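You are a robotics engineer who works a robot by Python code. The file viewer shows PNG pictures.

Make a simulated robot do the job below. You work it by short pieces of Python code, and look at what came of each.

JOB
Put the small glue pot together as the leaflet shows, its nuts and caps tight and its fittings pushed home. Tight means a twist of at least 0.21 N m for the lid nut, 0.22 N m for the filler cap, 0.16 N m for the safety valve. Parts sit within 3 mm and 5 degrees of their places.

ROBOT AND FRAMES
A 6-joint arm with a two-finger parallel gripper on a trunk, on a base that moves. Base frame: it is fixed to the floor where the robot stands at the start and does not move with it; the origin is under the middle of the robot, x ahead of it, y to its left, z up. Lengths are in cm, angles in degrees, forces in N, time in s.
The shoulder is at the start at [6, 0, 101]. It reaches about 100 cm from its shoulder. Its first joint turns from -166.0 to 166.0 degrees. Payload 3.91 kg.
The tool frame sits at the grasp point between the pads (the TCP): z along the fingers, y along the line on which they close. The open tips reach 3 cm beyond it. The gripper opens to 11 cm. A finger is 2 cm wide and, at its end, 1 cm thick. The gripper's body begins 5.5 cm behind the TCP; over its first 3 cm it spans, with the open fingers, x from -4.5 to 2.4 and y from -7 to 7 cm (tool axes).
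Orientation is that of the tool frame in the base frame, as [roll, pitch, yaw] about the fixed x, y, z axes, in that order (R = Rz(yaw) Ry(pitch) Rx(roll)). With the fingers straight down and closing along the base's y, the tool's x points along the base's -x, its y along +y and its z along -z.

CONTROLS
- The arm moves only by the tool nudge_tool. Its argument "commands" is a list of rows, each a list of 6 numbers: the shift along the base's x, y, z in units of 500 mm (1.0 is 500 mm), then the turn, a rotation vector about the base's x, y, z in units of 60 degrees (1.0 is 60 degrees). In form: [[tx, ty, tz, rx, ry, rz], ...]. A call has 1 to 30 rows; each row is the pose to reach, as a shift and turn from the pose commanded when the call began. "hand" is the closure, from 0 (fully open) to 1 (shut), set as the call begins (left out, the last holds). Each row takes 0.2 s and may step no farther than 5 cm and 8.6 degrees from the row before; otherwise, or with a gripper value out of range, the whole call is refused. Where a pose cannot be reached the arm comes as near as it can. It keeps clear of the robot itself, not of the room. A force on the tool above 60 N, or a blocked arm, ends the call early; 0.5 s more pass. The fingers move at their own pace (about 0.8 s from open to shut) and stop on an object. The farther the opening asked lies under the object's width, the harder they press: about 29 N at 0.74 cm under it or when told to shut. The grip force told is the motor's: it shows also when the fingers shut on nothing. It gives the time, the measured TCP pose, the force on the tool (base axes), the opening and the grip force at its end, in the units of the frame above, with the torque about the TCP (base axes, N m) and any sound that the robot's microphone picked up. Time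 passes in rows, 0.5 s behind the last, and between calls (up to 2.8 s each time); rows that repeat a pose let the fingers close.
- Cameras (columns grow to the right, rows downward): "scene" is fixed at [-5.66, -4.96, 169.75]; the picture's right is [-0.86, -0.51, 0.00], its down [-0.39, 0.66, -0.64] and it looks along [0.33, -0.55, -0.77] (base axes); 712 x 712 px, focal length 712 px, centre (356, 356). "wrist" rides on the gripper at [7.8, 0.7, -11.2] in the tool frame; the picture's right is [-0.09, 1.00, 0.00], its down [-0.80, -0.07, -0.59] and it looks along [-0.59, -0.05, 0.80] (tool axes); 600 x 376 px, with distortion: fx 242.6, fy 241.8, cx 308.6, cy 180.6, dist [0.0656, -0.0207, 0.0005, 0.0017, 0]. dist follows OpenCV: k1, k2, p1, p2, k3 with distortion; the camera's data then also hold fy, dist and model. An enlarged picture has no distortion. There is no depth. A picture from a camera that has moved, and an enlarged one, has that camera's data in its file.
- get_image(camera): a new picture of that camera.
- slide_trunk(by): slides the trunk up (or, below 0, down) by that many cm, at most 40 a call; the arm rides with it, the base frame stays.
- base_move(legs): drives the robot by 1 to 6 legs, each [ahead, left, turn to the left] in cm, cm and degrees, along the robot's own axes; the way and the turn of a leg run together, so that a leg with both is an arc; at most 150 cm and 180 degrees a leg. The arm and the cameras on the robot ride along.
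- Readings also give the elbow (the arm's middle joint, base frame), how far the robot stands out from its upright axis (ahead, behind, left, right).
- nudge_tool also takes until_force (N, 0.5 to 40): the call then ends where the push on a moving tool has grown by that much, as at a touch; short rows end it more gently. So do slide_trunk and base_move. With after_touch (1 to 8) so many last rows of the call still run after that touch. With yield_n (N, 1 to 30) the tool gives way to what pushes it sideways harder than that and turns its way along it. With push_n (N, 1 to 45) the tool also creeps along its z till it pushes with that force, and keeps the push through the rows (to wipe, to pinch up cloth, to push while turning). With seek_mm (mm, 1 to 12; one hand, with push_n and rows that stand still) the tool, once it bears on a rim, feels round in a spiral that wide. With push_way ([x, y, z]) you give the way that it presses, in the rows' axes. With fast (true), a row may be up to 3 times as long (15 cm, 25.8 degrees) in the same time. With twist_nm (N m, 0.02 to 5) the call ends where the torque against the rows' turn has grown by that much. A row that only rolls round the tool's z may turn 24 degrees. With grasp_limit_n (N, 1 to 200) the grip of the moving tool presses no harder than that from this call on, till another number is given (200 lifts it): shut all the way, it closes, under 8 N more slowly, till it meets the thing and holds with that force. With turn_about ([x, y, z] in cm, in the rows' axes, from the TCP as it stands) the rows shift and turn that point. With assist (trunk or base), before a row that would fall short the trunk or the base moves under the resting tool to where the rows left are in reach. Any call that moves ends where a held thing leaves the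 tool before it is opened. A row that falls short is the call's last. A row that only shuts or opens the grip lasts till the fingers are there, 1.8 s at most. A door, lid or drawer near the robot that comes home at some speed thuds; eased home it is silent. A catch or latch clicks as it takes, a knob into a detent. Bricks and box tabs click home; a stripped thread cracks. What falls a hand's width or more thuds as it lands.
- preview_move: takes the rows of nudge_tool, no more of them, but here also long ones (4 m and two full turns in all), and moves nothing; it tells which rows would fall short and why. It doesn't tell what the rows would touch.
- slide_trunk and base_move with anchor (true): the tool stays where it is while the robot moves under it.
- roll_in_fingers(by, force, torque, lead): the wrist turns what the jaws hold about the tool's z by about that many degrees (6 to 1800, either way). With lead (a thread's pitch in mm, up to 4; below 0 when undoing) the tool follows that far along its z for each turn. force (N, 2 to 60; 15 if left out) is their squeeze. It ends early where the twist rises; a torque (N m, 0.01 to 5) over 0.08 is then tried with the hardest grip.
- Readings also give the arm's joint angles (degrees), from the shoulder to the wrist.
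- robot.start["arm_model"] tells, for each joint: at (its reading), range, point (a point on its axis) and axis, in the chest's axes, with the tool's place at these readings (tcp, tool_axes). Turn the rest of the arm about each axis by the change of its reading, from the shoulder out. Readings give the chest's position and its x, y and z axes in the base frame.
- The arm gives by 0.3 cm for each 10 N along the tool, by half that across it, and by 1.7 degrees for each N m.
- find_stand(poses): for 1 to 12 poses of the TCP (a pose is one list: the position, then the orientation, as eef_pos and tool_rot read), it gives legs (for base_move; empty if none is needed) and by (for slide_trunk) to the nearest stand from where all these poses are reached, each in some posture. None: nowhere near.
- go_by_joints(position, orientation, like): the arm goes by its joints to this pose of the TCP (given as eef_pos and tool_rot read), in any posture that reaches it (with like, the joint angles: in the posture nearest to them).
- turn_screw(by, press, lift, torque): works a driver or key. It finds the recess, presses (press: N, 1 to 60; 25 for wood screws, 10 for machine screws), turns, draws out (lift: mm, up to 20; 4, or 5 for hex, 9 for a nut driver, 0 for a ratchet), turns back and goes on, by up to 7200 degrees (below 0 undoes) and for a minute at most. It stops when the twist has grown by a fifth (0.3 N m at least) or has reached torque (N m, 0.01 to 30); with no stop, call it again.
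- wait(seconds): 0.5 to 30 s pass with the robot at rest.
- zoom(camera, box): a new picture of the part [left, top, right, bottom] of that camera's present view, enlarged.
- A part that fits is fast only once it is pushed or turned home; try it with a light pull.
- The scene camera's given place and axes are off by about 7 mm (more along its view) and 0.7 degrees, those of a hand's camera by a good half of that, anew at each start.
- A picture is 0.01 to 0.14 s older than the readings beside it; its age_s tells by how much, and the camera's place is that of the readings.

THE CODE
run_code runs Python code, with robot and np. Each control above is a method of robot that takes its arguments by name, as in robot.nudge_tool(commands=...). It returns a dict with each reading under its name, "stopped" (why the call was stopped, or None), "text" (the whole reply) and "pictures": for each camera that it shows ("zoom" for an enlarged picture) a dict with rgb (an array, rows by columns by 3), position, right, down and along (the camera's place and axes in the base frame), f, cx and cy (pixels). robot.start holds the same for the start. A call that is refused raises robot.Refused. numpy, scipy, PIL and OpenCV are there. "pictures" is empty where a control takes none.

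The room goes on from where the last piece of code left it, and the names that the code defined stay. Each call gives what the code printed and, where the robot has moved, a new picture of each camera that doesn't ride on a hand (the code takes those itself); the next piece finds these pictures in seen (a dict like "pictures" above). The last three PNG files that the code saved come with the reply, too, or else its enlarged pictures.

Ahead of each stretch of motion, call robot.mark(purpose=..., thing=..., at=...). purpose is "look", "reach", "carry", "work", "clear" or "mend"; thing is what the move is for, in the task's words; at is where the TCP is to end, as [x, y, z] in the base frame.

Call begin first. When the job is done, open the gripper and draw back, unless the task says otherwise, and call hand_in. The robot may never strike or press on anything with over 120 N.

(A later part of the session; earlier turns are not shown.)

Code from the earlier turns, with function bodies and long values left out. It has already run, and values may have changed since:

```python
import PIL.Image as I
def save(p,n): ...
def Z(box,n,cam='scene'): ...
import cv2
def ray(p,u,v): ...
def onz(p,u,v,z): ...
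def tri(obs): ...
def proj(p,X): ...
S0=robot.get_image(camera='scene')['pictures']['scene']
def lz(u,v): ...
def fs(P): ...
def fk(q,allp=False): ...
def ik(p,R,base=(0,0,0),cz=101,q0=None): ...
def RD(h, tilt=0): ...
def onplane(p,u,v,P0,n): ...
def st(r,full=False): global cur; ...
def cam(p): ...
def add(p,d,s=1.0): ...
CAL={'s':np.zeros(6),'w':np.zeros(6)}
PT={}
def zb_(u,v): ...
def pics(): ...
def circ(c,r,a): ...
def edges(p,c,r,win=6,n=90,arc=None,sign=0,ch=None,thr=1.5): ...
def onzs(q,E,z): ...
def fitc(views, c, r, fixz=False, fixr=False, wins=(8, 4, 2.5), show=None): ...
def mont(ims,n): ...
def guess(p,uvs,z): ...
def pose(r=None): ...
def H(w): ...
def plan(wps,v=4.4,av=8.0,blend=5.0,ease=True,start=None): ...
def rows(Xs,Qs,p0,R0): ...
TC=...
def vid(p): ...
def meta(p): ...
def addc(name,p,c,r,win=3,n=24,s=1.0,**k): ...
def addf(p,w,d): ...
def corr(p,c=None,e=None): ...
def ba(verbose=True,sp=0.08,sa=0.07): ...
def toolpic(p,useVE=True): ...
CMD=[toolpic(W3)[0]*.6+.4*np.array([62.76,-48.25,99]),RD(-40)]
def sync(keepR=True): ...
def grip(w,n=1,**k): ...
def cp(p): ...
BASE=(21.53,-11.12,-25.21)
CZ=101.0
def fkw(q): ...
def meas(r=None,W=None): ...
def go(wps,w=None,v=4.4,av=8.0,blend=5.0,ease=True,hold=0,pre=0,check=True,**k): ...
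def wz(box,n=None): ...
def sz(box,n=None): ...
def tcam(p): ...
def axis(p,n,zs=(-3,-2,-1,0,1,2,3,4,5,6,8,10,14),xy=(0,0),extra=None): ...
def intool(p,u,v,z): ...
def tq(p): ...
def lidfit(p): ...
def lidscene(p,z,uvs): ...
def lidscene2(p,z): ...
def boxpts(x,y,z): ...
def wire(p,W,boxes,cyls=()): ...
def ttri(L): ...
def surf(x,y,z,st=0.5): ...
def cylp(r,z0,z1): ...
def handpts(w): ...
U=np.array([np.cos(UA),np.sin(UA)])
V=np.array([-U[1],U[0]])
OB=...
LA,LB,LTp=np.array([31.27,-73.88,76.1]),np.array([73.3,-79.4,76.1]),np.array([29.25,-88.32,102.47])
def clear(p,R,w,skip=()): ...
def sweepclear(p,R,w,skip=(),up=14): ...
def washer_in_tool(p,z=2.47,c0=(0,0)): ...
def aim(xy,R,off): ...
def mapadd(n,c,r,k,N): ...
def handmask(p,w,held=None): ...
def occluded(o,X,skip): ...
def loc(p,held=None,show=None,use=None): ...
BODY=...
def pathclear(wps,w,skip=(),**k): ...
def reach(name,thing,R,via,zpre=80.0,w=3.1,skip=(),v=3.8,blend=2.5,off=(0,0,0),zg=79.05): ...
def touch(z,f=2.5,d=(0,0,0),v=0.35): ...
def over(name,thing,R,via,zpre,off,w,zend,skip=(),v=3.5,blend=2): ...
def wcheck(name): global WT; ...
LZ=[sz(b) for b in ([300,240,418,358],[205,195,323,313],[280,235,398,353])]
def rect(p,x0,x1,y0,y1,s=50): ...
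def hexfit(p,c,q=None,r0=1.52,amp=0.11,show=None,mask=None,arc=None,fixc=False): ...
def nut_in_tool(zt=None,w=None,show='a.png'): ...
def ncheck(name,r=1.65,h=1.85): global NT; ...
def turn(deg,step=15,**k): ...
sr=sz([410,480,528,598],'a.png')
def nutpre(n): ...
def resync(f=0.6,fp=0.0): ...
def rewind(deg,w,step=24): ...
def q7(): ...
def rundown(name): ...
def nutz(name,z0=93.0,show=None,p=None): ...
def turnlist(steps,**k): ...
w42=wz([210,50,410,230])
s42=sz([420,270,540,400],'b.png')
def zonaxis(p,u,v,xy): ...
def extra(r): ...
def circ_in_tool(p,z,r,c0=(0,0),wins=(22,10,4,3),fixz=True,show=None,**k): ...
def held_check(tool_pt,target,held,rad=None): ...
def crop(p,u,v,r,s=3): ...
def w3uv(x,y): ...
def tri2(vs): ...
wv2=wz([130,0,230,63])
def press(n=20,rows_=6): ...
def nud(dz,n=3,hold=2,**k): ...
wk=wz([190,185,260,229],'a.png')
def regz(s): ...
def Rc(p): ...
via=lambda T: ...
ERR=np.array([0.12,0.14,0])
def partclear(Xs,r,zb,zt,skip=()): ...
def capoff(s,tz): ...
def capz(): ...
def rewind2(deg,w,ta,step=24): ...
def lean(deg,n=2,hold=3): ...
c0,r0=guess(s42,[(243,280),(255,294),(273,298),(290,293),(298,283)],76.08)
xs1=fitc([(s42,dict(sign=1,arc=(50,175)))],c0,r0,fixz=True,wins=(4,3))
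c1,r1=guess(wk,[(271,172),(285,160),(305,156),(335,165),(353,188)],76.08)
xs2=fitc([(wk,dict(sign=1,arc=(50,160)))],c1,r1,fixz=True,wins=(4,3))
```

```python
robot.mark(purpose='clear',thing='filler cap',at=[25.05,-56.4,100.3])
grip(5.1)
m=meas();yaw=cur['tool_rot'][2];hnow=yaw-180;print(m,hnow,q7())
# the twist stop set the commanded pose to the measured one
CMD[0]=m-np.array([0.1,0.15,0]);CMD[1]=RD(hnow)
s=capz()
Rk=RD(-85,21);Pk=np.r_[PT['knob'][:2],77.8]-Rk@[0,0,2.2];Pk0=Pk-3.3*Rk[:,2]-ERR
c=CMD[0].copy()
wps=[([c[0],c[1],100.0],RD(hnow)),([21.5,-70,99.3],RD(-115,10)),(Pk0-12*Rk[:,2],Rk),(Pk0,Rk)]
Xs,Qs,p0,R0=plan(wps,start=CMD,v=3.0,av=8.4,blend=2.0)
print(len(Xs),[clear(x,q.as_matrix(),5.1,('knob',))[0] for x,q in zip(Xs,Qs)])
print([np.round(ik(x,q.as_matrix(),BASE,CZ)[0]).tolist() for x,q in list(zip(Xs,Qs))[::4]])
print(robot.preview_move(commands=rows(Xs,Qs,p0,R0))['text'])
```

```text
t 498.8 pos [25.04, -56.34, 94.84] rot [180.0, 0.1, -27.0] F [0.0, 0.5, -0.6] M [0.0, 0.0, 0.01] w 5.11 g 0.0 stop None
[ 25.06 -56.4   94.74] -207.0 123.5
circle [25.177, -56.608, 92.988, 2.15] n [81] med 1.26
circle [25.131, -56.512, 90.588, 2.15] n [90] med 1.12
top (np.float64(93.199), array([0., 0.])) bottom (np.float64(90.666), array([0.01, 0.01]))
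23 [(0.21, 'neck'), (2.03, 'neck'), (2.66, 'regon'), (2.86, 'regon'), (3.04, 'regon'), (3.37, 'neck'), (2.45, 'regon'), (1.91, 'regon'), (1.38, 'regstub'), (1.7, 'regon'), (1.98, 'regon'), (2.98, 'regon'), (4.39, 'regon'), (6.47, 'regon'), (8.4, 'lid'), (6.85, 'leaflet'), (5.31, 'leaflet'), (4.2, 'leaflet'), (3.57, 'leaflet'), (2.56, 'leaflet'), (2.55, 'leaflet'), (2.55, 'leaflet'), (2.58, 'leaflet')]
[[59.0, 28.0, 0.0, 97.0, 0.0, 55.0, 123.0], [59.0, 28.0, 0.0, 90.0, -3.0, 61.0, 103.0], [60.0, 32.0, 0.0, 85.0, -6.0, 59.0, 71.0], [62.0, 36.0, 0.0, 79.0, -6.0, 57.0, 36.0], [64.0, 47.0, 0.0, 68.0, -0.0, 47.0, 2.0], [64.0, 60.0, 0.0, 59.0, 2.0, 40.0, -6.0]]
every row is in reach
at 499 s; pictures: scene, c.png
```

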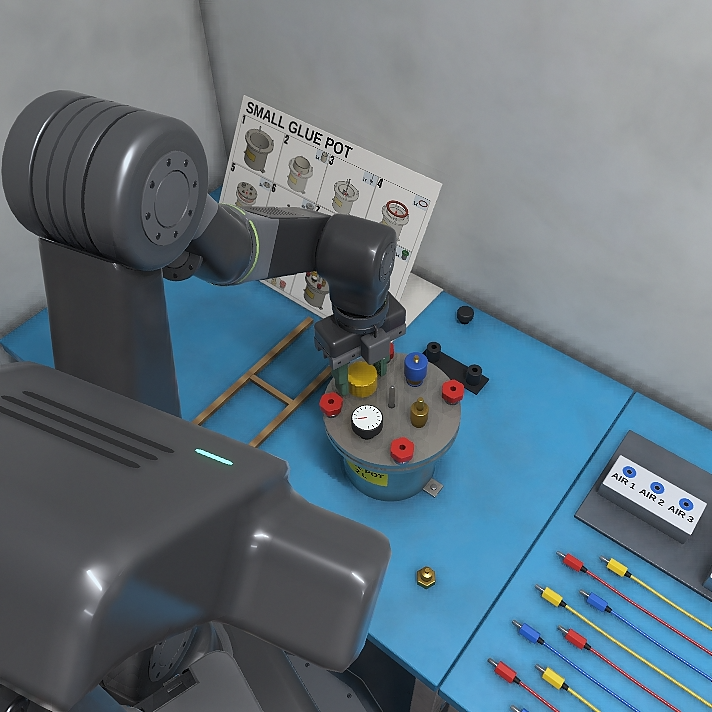

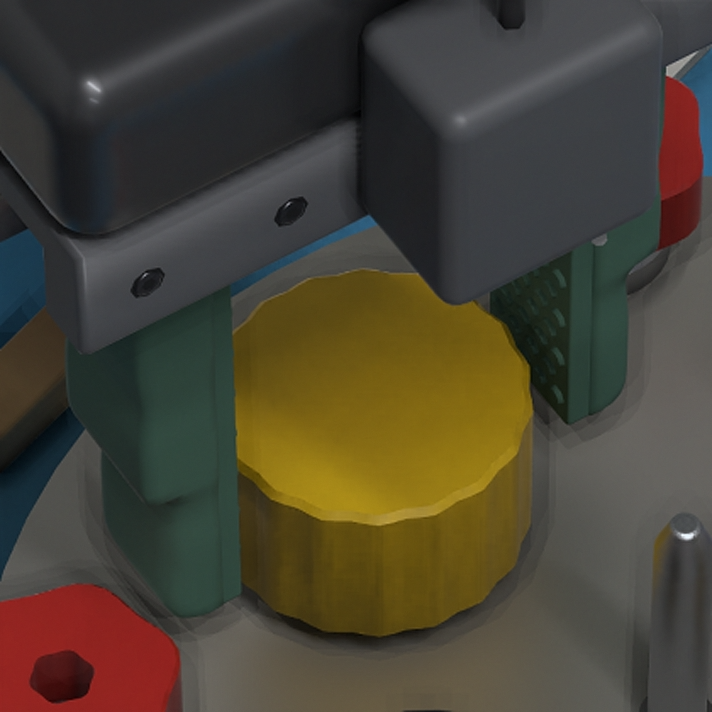

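```python
robot.mark(purpose='reach',thing='knob',at=Pk.tolist())
wps=[([c[0],c[1],100.7],RD(hnow)),([21.5,-70,99.9],RD(-115,10)),(Pk0-12*Rk[:,2],Rk),(Pk0,Rk)]
print(pathclear(wps,5.1,('knob','neck'),v=3.0,av=8.4,blend=2.0))
go(wps,v=3.0,av=8.4,blend=2.0)
p=wz([200,60,440,210]);axis(p,'a.png');wk2=p
s=sz([420,250,520,350],'b.png')
```

```text
((0.68, 'studpm'), 0)
t 504.5 pos [22.05, -85.48, 82.63] rot [179.9, 21.1, 95.1] F [1.0, 0.7, -0.9] M [-0.03, -0.02, 0.04] w 5.11 g 0.0 stop None
   cmd [ 21.83 -85.58  82.93] meas [ 22.01 -85.6   82.68] err [ 0.18 -0.02 -0.26] [-0.09 -0.1   0.14]
at 505 s; pictures: scene, a.png, b.png
```

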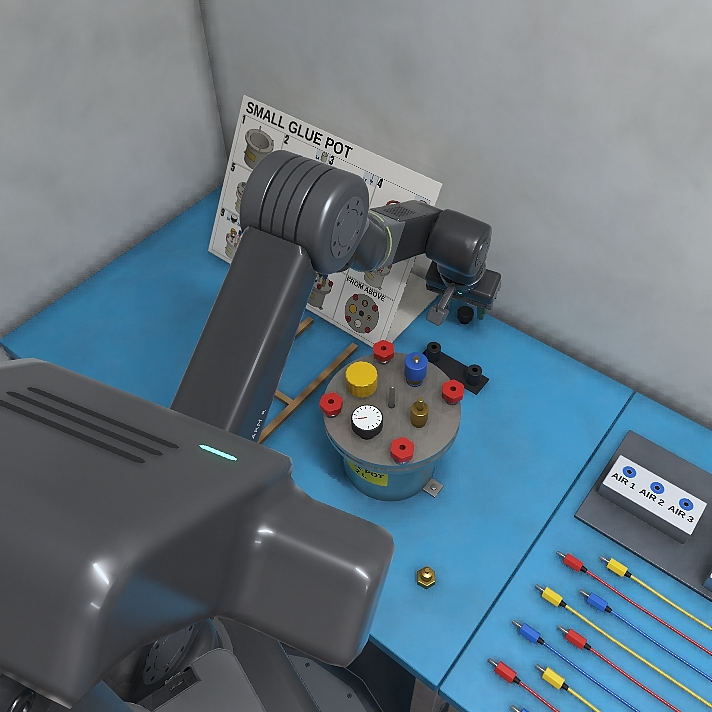

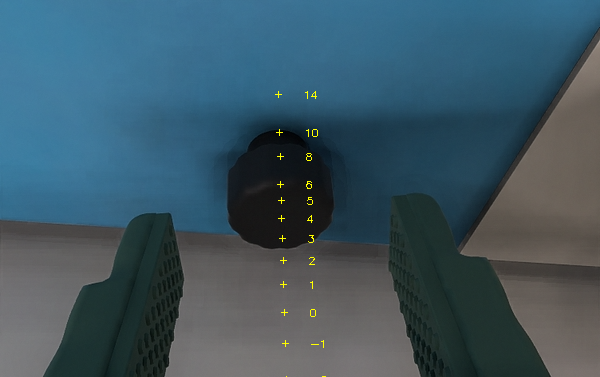

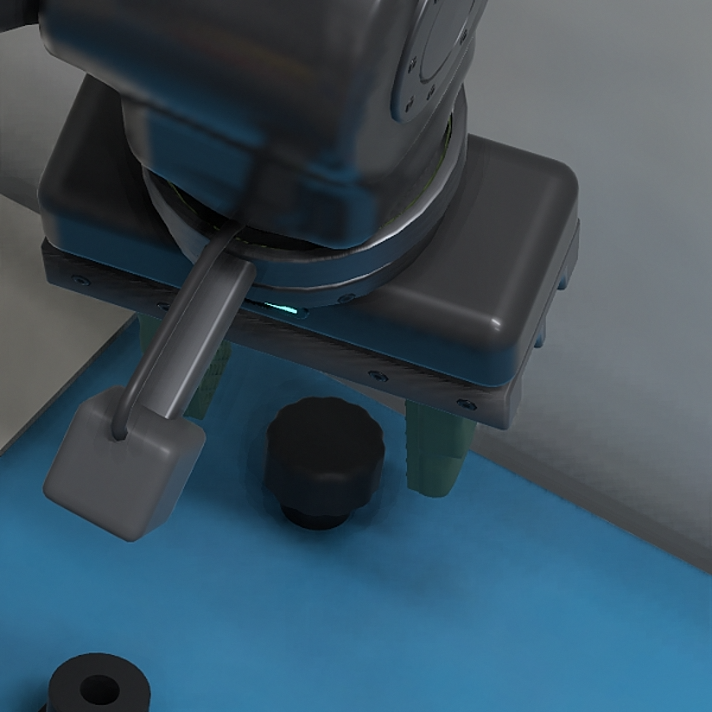

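```python
pz=wz([260,90,360,170],None);im=np.clip(pz['rgb'].astype(float)*3,0,255).astype(np.uint8);I.fromarray(im).save('a.png')
xs3=fitc([(pz,dict(sign=1,ch=[0,0,1],arc=(40,150)))],np.r_[PT['knob'][:2],76.08],0.9,fixz=True,fixr=True,wins=(14,6,3))
xk=fitc([(pz,dict(sign=1,arc=(215,335)))],np.r_[xs3[:2],78.45],1.42,fixz=True,fixr=True,wins=(14,8,5));print(zonaxis(pz,*proj(corr(pz),xk[:3])[0],xs3[:2]))
xh=fitc([(pz,dict(sign=1,ch=[0,0,1],arc=(20,60)))],np.r_[xs3[:2],77.2],1.42,fixz=True,fixr=True,wins=(14,8,5));print(zonaxis(pz,*proj(corr(pz),xh[:3])[0],xs3[:2]))
im2=im.copy()
for z,r_ in((76.08,.9),(77.2,1.42),(78.45,1.42)):
    for e in proj(corr(pz),circ(np.r_[xs3[:2],z],r_,np.linspace(0,6.283,60))): cv2.circle(im2,(int(e[0]),int(e[1])),1,(255,0,255),-1)
I.fromarray(im2).save('b.png')
m=meas();print(xs3[:2],m,pose()[1].T@(np.r_[xs3[:2],77.8]-toolpic(pz)[0]))
```

```text
circle [22.132, -87.684, 76.08, 0.9] n [90] med 0.14
circle [22.131, -87.715, 78.45, 1.42] n [90] med 1.39
(np.float64(78.477), array([-0., -0.]))
circle [22.006, -87.446, 77.2, 1.42] n [90] med 0.46
(np.float64(76.965), array([-0.11, -0.01]))
[ 22.13 -87.68] [ 22.01 -85.6   82.68] [-0.07 -0.03  5.3 ]
at 505 s; pictures: a.png, b.png
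```

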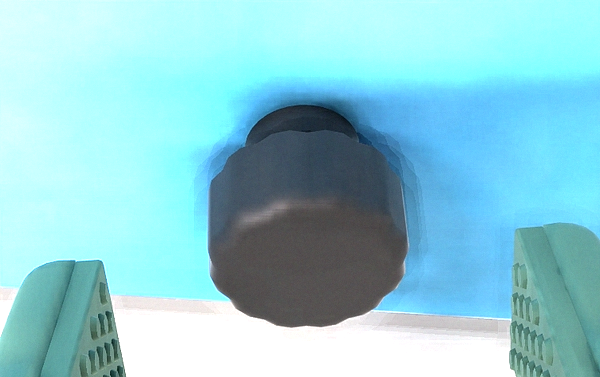

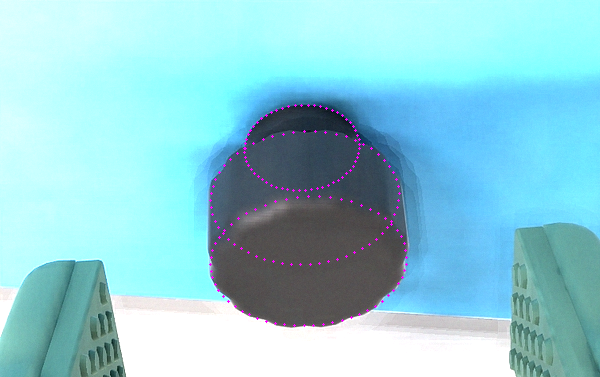

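```python
go([CMD[0]+3.15*Rk[:,2]+[0,-0.05,-0.05]],v=0.9,blend=.1,w=4.0)
def knobfit(show=None,c0=None):
    pz=wz([260,100,360,190]);q=tq(pz);Rw=CMD[1];kz=RK0.T@[0,0,1.]   # knob axis in tool frame
    return pz
pz=wz([260,100,360,190]);tpz,Rz=toolpic(pz)
xs3=fitc([(pz,dict(sign=1,ch=[0,0,1],arc=(40,150)))],[22.13,-87.68,76.08],0.9,fixz=True,fixr=True,wins=(20,8,3),show='a.png')
kt=Rz.T@(np.r_[xs3[:2],77.8]-tpz);print(kt)
assert abs(kt[0])<0.35 and abs(kt[1])<0.3 and 1.8<kt[2]<2.6
grip(0)
pz=wz([260,100,360,190]);tpz,Rz=toolpic(pz)
xs3=fitc([(pz,dict(sign=1,ch=[0,0,1],arc=(40,150)))],xs3[:3],0.9,fixz=True,fixr=True,wins=(20,8,3))
xk=fitc([(pz,dict(sign=1,arc=(230,320)))],np.r_[xs3[:2],78.47],1.42,fixz=True,fixr=True,wins=(14,8,5),show='b.png')
kb=Rz.T@(xs3[:3]-tpz);ktop=Rz.T@(xk[:3]-tpz);print('base in tool',kb,'top',ktop);pk0=pz
```

```text
t 506.0 pos [21.83, -86.45, 80.08] rot [179.7, 21.0, 95.1] F [0.4, -0.5, 1.4] M [-0.01, 0.01, 0.0] w 4.02 g 0.0 stop None
   cmd [ 21.93 -86.75  79.94] meas [ 21.86 -86.47  79.95] err [-0.07  0.28  0.01] [ 0.02 -0.28  0.21]
circle [22.081, -85.922, 76.08, 0.9] n [17] med 0.44
[1.23 0.24 1.69]
Traceback (most recent call last):
  File "code192", line 8, in <module>
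    assert abs(kt[0])<0.35 and abs(kt[1])<0.3 and 1.8<kt[2]<2.6
           ^^^^^^^^^^^^^^^^^^^^^^^^^^^^^^^^^^^^^^^^^^^^^^^^^^^^
AssertionError
at 506 s; pictures: scene, a.png
```

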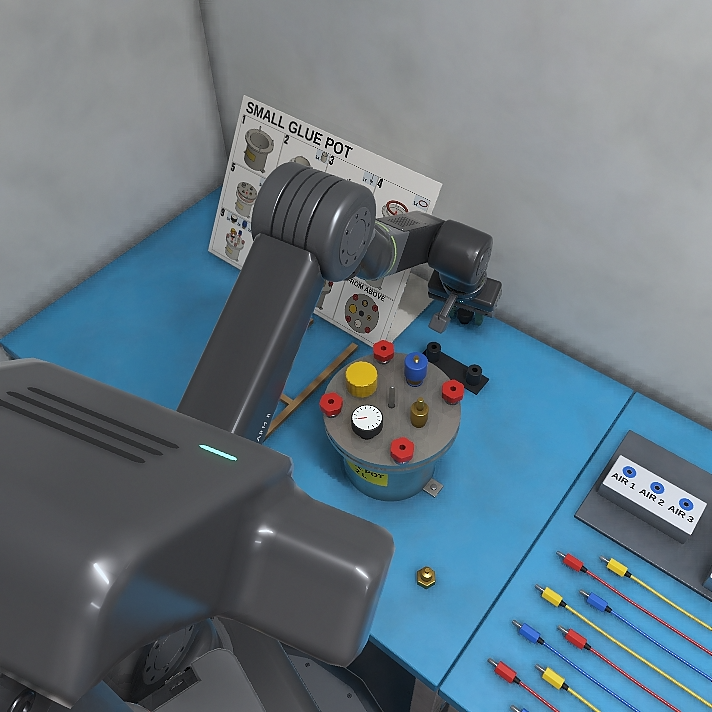

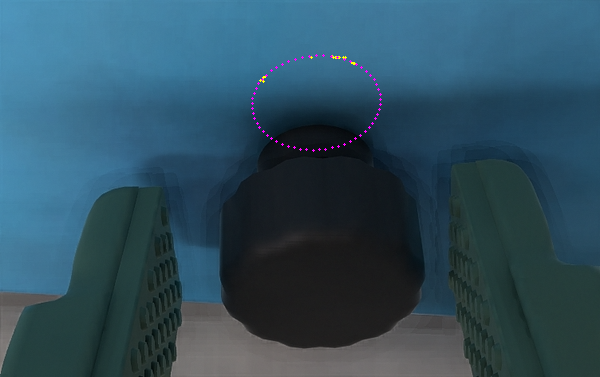

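```python
c0,r0=guess(pz,[(259,160),(275,134),(315,124),(355,134),(373,160)],76.08);print(c0,r0)
xs3=fitc([(pz,dict(sign=1,ch=[0,0,1],arc=(40,150),thr=0.7))],c0,0.9,fixz=True,fixr=True,wins=(4,3))
xk=fitc([(pz,dict(sign=1,arc=(215,335)))],np.r_[xs3[:2],78.47],1.42,fixz=True,fixr=True,wins=(14,8,5),show='a.png')
print(Rz.T@(np.r_[xs3[:2],77.8]-tpz),Rz.T@(np.r_[xk[:2],77.8]-tpz),tpz)
```

```text
[ 22.09 -87.14  76.08] 0.861562573881006
circle [22.1, -87.177, 76.08, 0.875] n [90] med 0.03
circle [22.098, -87.074, 78.47, 1.42] n [90] med 1.48
[0.07 0.15 2.14] [0.16 0.15 2.1 ] [ 21.89 -86.49  79.82]
at 506 s; pictures: a.png
```

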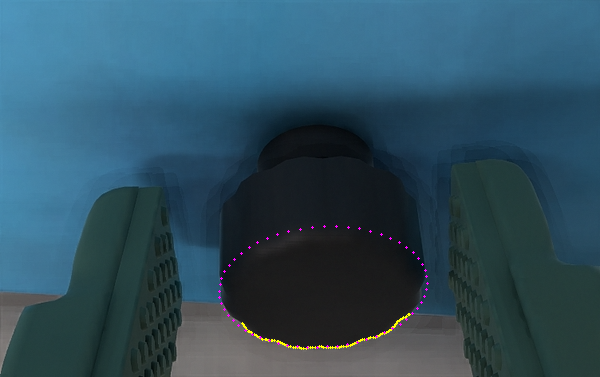

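```python
grip(0)
pz=wz([260,100,360,190]);tpz,Rz=toolpic(pz);pk0=pz;m=meas()
s=sz([440,280,500,340],'b.png')
xs3=fitc([(pz,dict(sign=1,ch=[0,0,1],arc=(40,150),thr=0.7))],xs3[:3]+[-0.13,0,0],0.88,fixz=True,fixr=True,wins=(7,4,3))
xk=fitc([(pz,dict(sign=1,arc=(230,320)))],np.r_[xs3[:2],78.47],1.42,fixz=True,fixr=True,wins=(14,8,5),show='a.png')
print(tpz,m,Rz.T@(xs3[:3]-tpz),Rz.T@(xk[:3]-tpz))
```

```text
t 506.8 pos [21.96, -86.43, 80.0] rot [179.7, 21.0, 95.1] F [0.6, -0.2, 0.2] M [0.01, 0.03, -0.01] w 2.8 g 29.3 stop None
circle [21.859, -87.134, 76.08, 0.88] n [90] med 0.69
circle [21.883, -87.554, 78.47, 1.42] n [90] med 1.13
[ 21.79 -86.59  80.01] [ 21.87 -86.51  80.  ] [0.89 0.01 3.87] [-0.35  0.01  1.78]
at 507 s; pictures: scene, b.png, a.png
```

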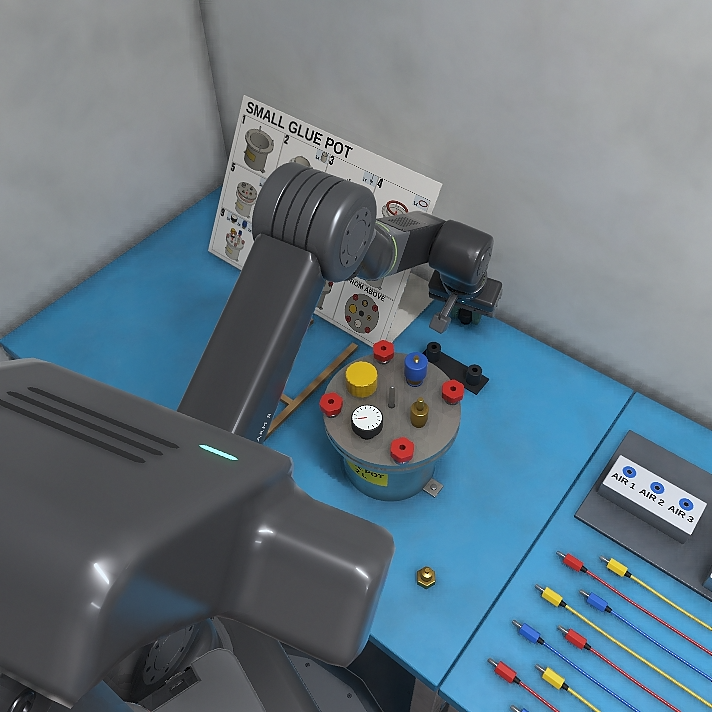

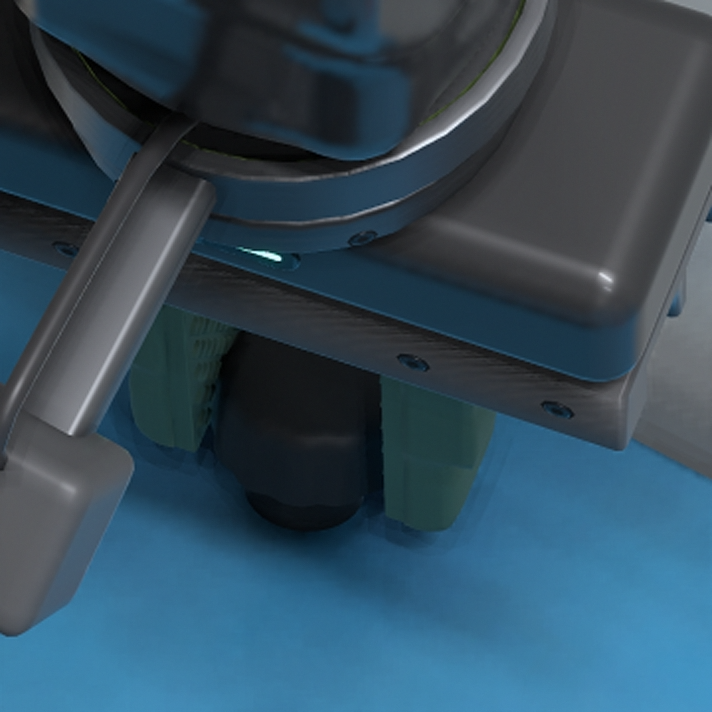

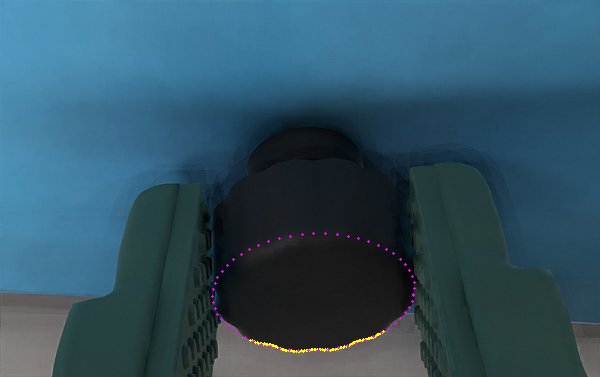

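```python
c0,r0=guess(pz,[(249,163),(265,137),(305,127),(345,137),(363,163)],76.08)
xs3=fitc([(pz,dict(sign=1,ch=[0,0,1],arc=(40,150),thr=0.7))],c0,0.88,fixz=True,fixr=True,wins=(4,3))
kb=Rz.T@(xs3[:3]-tpz);ktop=Rz.T@(xk[:3]-tpz);kax=Rz.T@[0,0,-1.];print(kb,ktop,kax,ktop+2.39*kax)
s=sz([372,375,412,415],'a.png')
```

```text
circle [21.877, -87.503, 76.08, 0.88] n [90] med 0.28
[ 0.55 -0.    4.  ] [-0.35  0.01  1.78] [ 0.36 -0.    0.93] [ 0.5  -0.    4.02]
at 507 s; pictures: a.png
```

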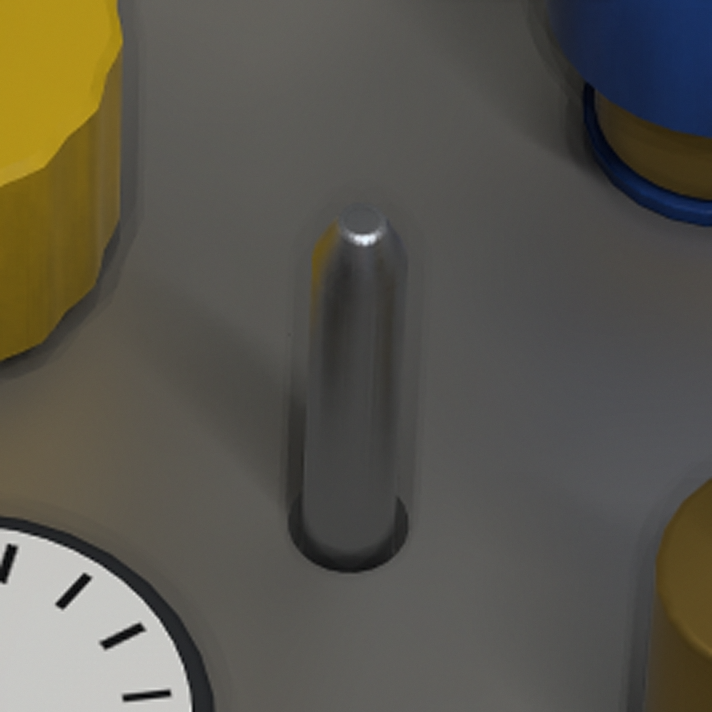

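```python
hc=onz(corr(s),348.5,523,90.23);print(hc,zonaxis(s,362,221,hc[:2]))
kb=np.array([0.53,0,4.01]);del OB['knob']
PT['shaft']=np.array([19.93,-55.8,94.5])
Rk2=RD(-52.5,21);c=CMD[0].copy()
T=aim(PT['shaft'],Rk2,kb)
via=lambda T:[(c+[0,0.5,3],Rk),(c+[-0.8,6,14],Rk),([19.8,-70,101.2],RD(-68,21)),([T[0],T[1],101.2],Rk2)]
wps=via(T)+[([T[0],T[1],99.2],Rk2)]
Xs,Qs,p0,R0=plan(wps,start=CMD,v=3.0,av=8.4,blend=2.0)
cl=[clear(x,q.as_matrix(),2.8,())[0] for x,q in zip(Xs,Qs)];print(cl)
pc=partclear([x+q.as_matrix()@kb for x,q in zip(Xs,Qs)],1.45,0,-2.4);print(pc)
print('seated, open',clear(np.r_[T[:2],96.9],Rk2,3.8,('shaft',))[:3])
assert min(x[0] for x in cl)>1.3 and min(x[0] for x in pc)>0.6
over('shaft','knob',Rk2,via,99.2,kb,2.8,97.0,v=3.0,blend=2.0)
pz=wz([260,70,380,190],'a.png');s=sz([357,350,427,420],'c.png')
pf=wz([110,0,510,251]);tp,Rt,q=loc(pf,[(1.9,1.2,4.6,0.1)],'b.png');print('base-tip',tp+Rt@kb-PT['shaft'])
```

```text
[ 19.93 -55.78  90.23] (np.float64(94.527), array([0., 0.]))
[(2.33, 'wall'), (2.52, 'leaflet'), (2.56, 'leaflet'), (2.77, 'leaflet'), (4.22, 'leaflet'), (5.88, 'leaflet'), (6.56, 'regstub'), (7.42, 'regstub'), (9.11, 'regstub'), (8.11, 'studpm'), (6.01, 'regon'), (3.97, 'regon'), (2.87, 'regstub'), (2.82, 'regstub'), (3.5, 'shaft'), (2.54, 'dipstub'), (1.79, 'shaft')]
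[(8.08, 'holder2'), (7.49, 'holder2'), (6.91, 'holder2'), (7.47, 'holder2'), (9.0, 'holder2'), (10.94, 'holder2'), (12.51, 'holder2'), (10.53, 'lid'), (8.96, 'lid'), (7.82, 'regon'), (5.37, 'regon'), (3.09, 'regon'), (1.85, 'regstub'), (1.85, 'regstub'), (2.68, 'regon'), (1.69, 'shaft'), (0.77, 'shaft')]
seated, open [(1.13, 'dipstub'), (1.23, 'gaugeon'), (1.26, 'boss')]
clearance ((1.79, 'shaft'), 16)
t 511.3 pos [19.41, -55.23, 99.08] rot [179.5, 20.8, 127.6] F [-0.3, 0.7, 0.0] M [0.01, 0.04, -0.01] w 2.8 g 28.6 stop None
   cmd [ 19.24 -55.19  99.2 ] meas [ 19.46 -55.19  99.06] err [ 0.23 -0.   -0.14] [ 0.44 -0.25  0.28]
loc [ 19.41 -55.14  99.06] rot [ 0.  0. -0.] vs meas [-0.05  0.05 -0.  ] {'lid': 31} med 0.004
base-tip [ 0.08 -0.06  0.62]
at 511 s; pictures: scene, a.png, c.png, b.png
```

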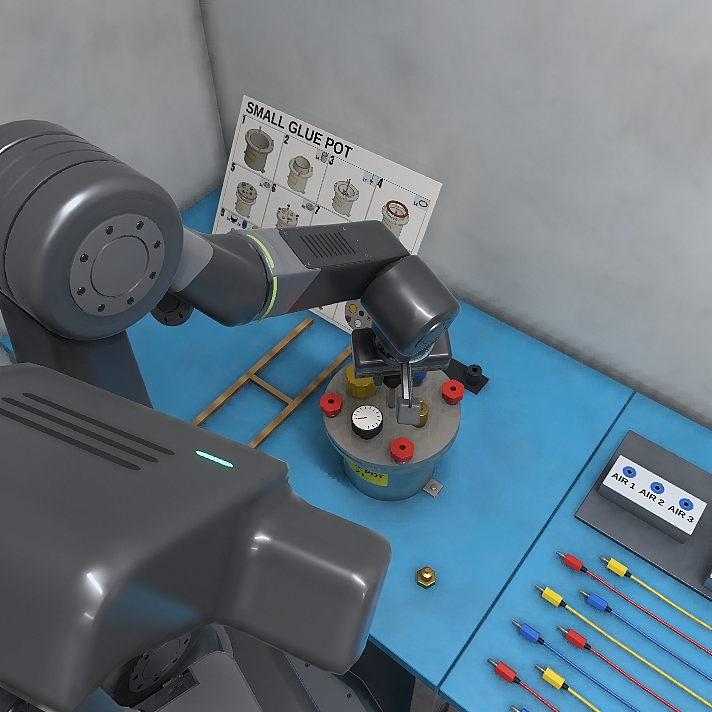

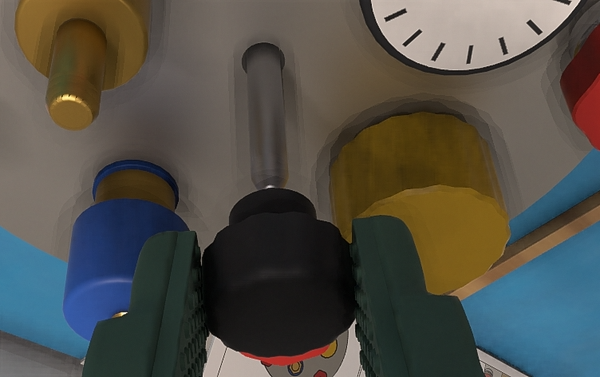

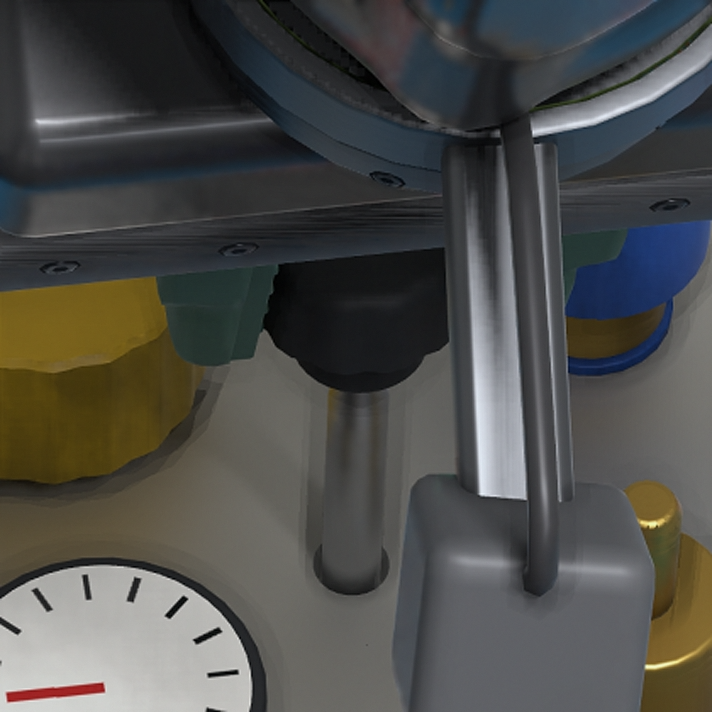

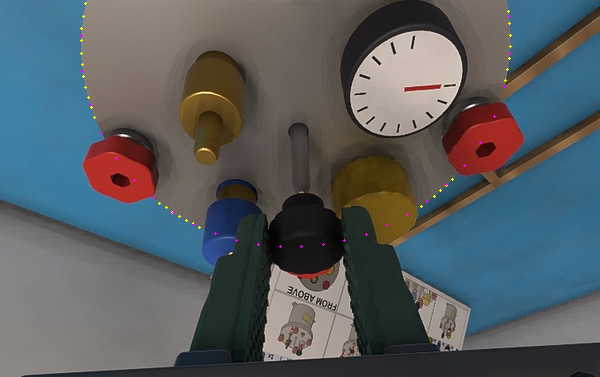

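```python
B=tp+Rt@kb
x=fitc([(s,dict(sign=1,arc=(70,165)))],B,0.89,fixz=True,fixr=True,wins=(14,6,3),show='a.png');print(x[:2]-PT['shaft'][:2])
qq=dict(tcam(pz));qw=dict(pz);qw['position']=tp+Rt@TC['position']
Rp=toolpic(pz)[1]
for k in('right','down','along'): qw[k]=Rt@Rp.T@np.array(pz[k])
qw=corr(qw,CAL['w'],np.zeros(6))
x2=fitc([(qw,dict(sign=1,arc=(75,180),thr=0.8))],B,0.89,fixz=True,fixr=True,wins=(8,4,3),show='b.png');print(x2[:2]-PT['shaft'][:2])
x3=fitc([(qw,dict(sign=1,arc=(75,180),thr=0.8)),(s,dict(sign=1,arc=(70,165)))],B,0.89,fixr=True,wins=(6,4,3));print(x3[:3]-PT['shaft'])
```

```text
circle [20.014, -55.85, 95.12, 0.89] n [90] med 0.19
[ 0.08 -0.05]
circle [20.002, -55.864, 95.12, 0.89] n [90] med 0.04
[ 0.07 -0.06]
circle [20.008, -55.85, 95.125, 0.89] n [90, 90] med 0.29
[ 0.08 -0.05  0.63]
at 511 s; pictures: a.png, b.png
```

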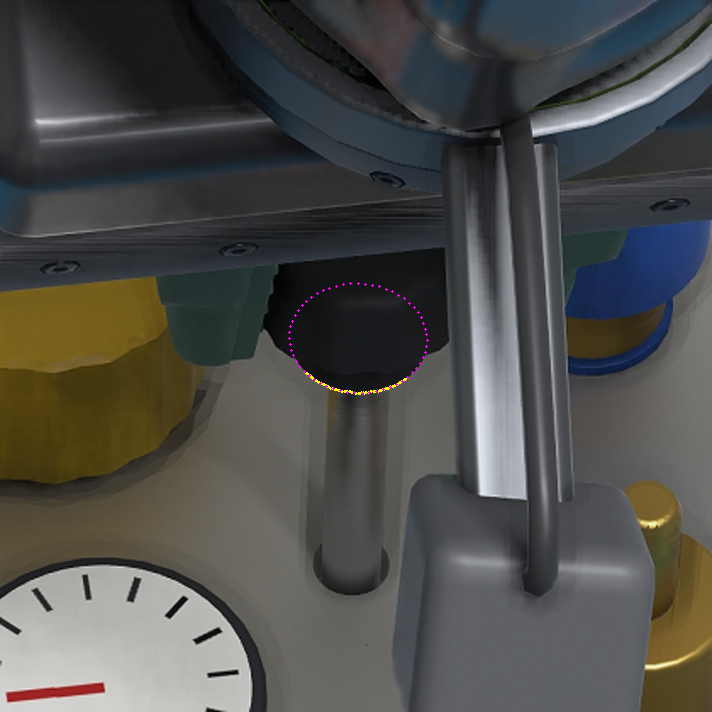

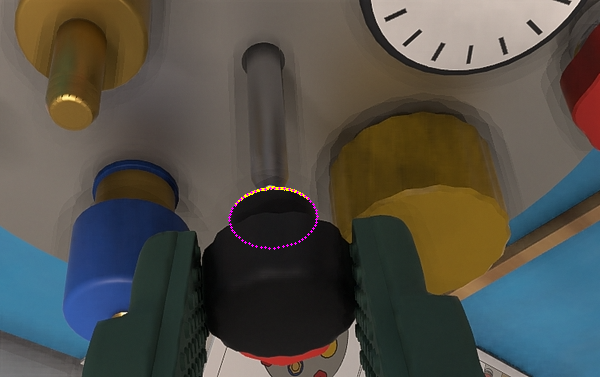

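```python
robot.mark(purpose='carry',thing='knob',at=[19.35,-55.1,96.9])
r=touch(96.2,f=4,d=(0,-0.05,0),v=0.35)
def knobnow():
    pf=wz([110,0,510,251]);tp,Rt,q=loc(pf,[(1.9,1.2,4.6,0.1)]);B=tp+Rt@kb;print('base-tip',B-PT['shaft'])
    pz=wz([260,70,380,190],'a.png');s=sz([357,350,427,420],'c.png')
    x=fitc([(s,dict(sign=1,arc=(70,165)))],B,0.89,fixz=True,fixr=True,wins=(14,6,3));print('scene: base z',zonaxis(s,*proj(corr(s),x[:3])[0],PT['shaft']))
    return pz,s
pz,s=knobnow()
```

```text
t 513.3 pos [19.36, -54.98, 97.47] rot [179.4, 20.8, 127.6] F [0.6, 1.3, -0.7] M [0.12, -0.1, -0.01] w 2.8 g 28.8 stop stopped in row 7: the force on the tool changed by as much as was asked; the commanded pose now lies on the row's line, as far along as the tool got
   cmd [ 19.24 -55.24  97.47] meas [ 19.37 -55.11  97.47] err [ 0.13  0.13 -0.  ] [ 0.5  -0.32  0.31]
loc [ 19.41 -55.14  97.35] rot [ 0.   -0.01  0.  ] vs meas [ 0.04 -0.03 -0.12] {'lid': 32} med 0.007
base-tip [ 0.08 -0.05 -1.09]
circle [20.019, -55.865, 93.411, 0.89] n [90] med 0.15
scene: base z (np.float64(93.539), array([0.05, 0.02]))
at 513 s; pictures: scene, a.png, c.png
```

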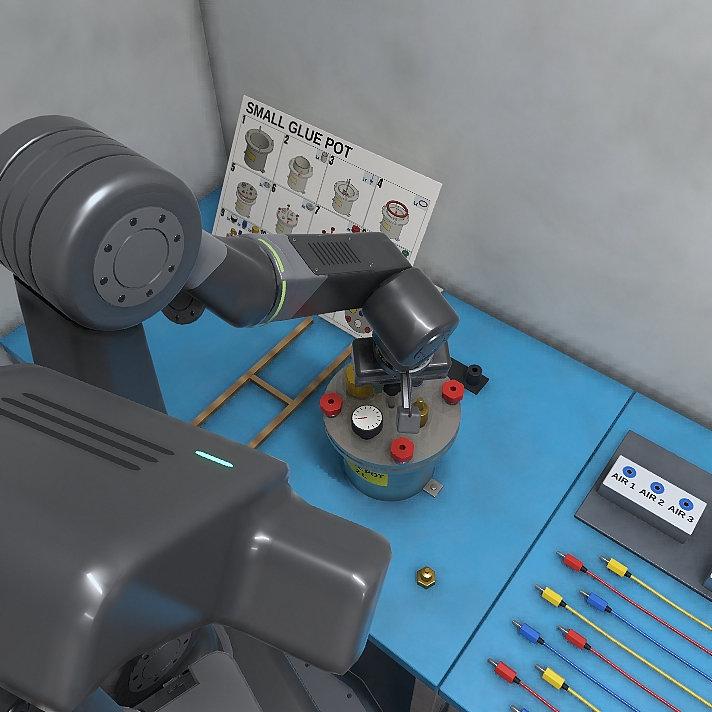

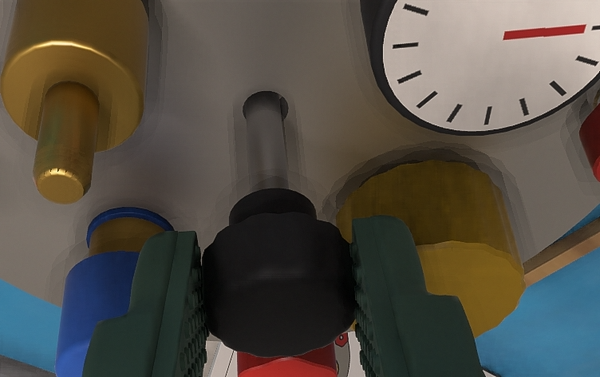

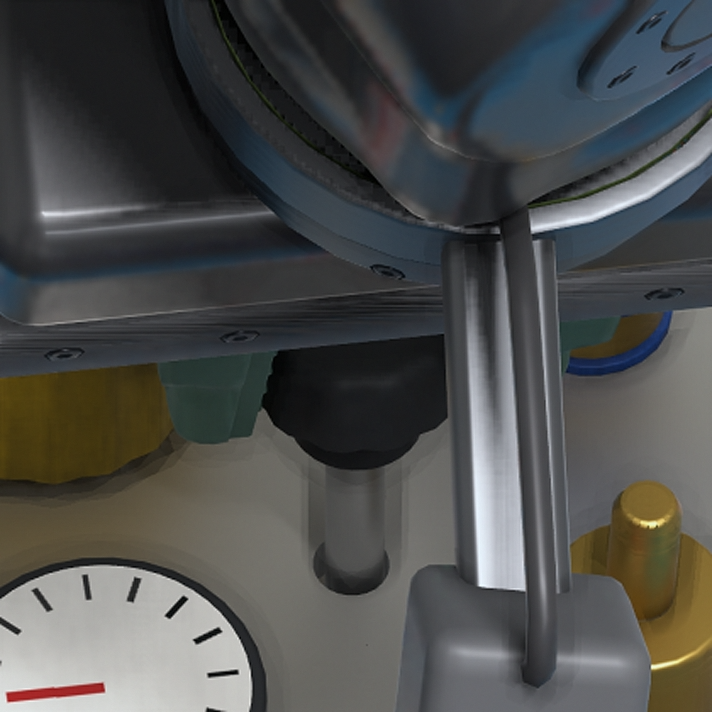

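```python
robot.mark(purpose='work',thing='knob',at=[19.37,-55.1,97.3])
r=robot.nudge_tool(commands=[[0]*6]*7,push_n=20,push_way=[0,0,-1]);st(r);extra(r)
pz,s=knobnow()
```

```text
t 514.9 pos [19.33, -54.93, 97.42] rot [179.9, 21.7, 127.7] F [0.0, 2.0, 19.3] M [-0.08, -0.23, 0.0] w 2.8 g 28.5 stop None
    ['mean force: [1.19, 1.28, 17.41]']
loc [ 19.39 -55.1   97.3 ] rot [-0.   -0.01  0.  ] vs meas [ 0.03 -0.04  0.02] {'lid': 32} med 0.007
base-tip [ 0.07 -0.08 -1.12]
circle [20.008, -55.873, 93.377, 0.89] n [90] med 0.12
scene: base z (np.float64(93.508), array([0.04, 0.02]))
at 515 s; pictures: scene, a.png, c.png
```

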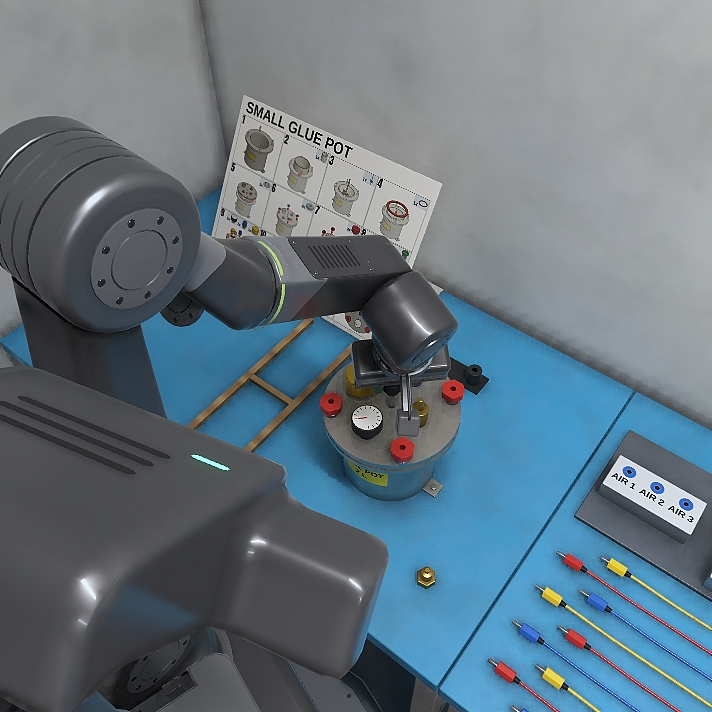

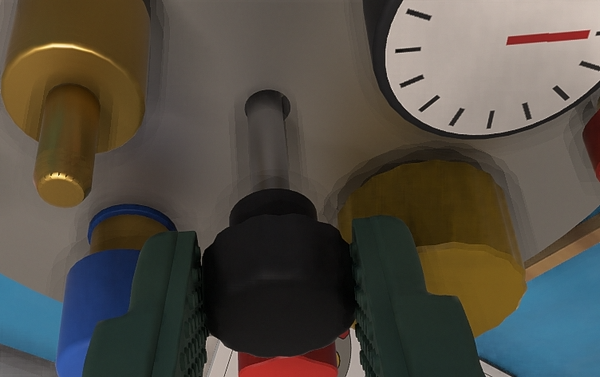

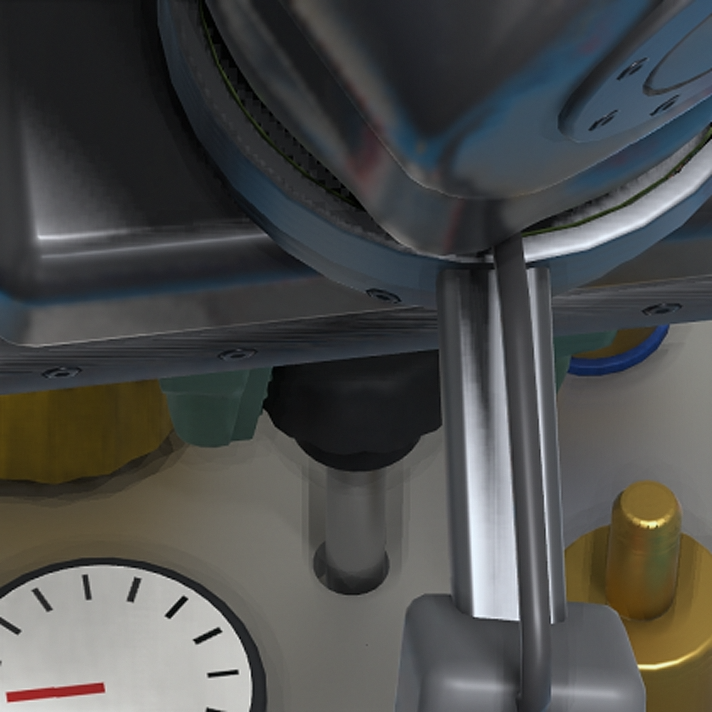

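```python
im=rect(LZ[2],21,32,0.5,10.5,s=90);im=np.clip(im.astype(float)*1.7,0,255).astype(np.uint8);I.fromarray(im).save('a.png');print(im.shape)
```

```text
(900, 990, 3)
at 515 s; pictures: a.png
```

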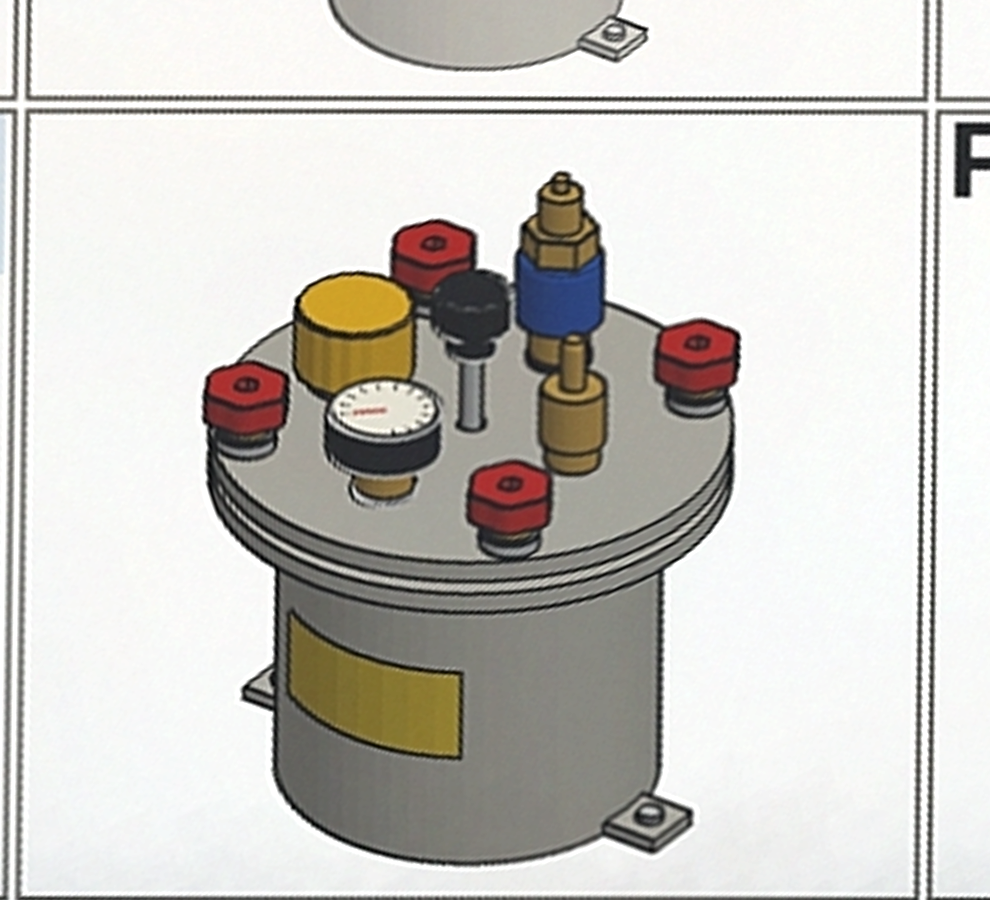

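```python
robot.mark(purpose='clear',thing='knob',at=[19.0,-54.6,101.5])
r,m=nud(0.75,n=3,hold=0)
grip(3.9)
pz,s=knobnow()
m=meas();print(m,cur['tool_rot'])
# valve
print(PT['valvetop']);mont([wv2,crop(sr,98,590,90,2)],'b.png')
```

```text
t 515.7 pos [19.33, -54.95, 97.44] rot [179.7, 21.4, 127.7] F [1.1, -0.4, 2.7] M [0.04, -0.1, 0.03] w 2.8 g 29.0 stop None
    []
   meas [ 19.32 -54.98  97.38]
t 516.5 pos [19.38, -54.96, 97.33] rot [179.6, 20.8, 127.6] F [0.3, 0.2, 1.1] M [0.03, 0.0, 0.04] w 3.92 g 0.1 stop None
loc [ 19.37 -55.11  97.2 ] rot [ 0. -0. -0.] vs meas [-0.04 -0.09 -0.05] {'lid': 30} med 0.005
base-tip [ 0.03 -0.03 -1.24]
circle [19.996, -55.954, 93.261, 0.89] n [90] med 0.17
scene: base z (np.float64(93.481), array([-0.01, -0.  ]))
[ 19.41 -55.01  97.24] [179.6, 20.8, 127.6]
[  6.47 -41.77  79.38]
at 517 s; pictures: scene, a.png, c.png, b.png
```

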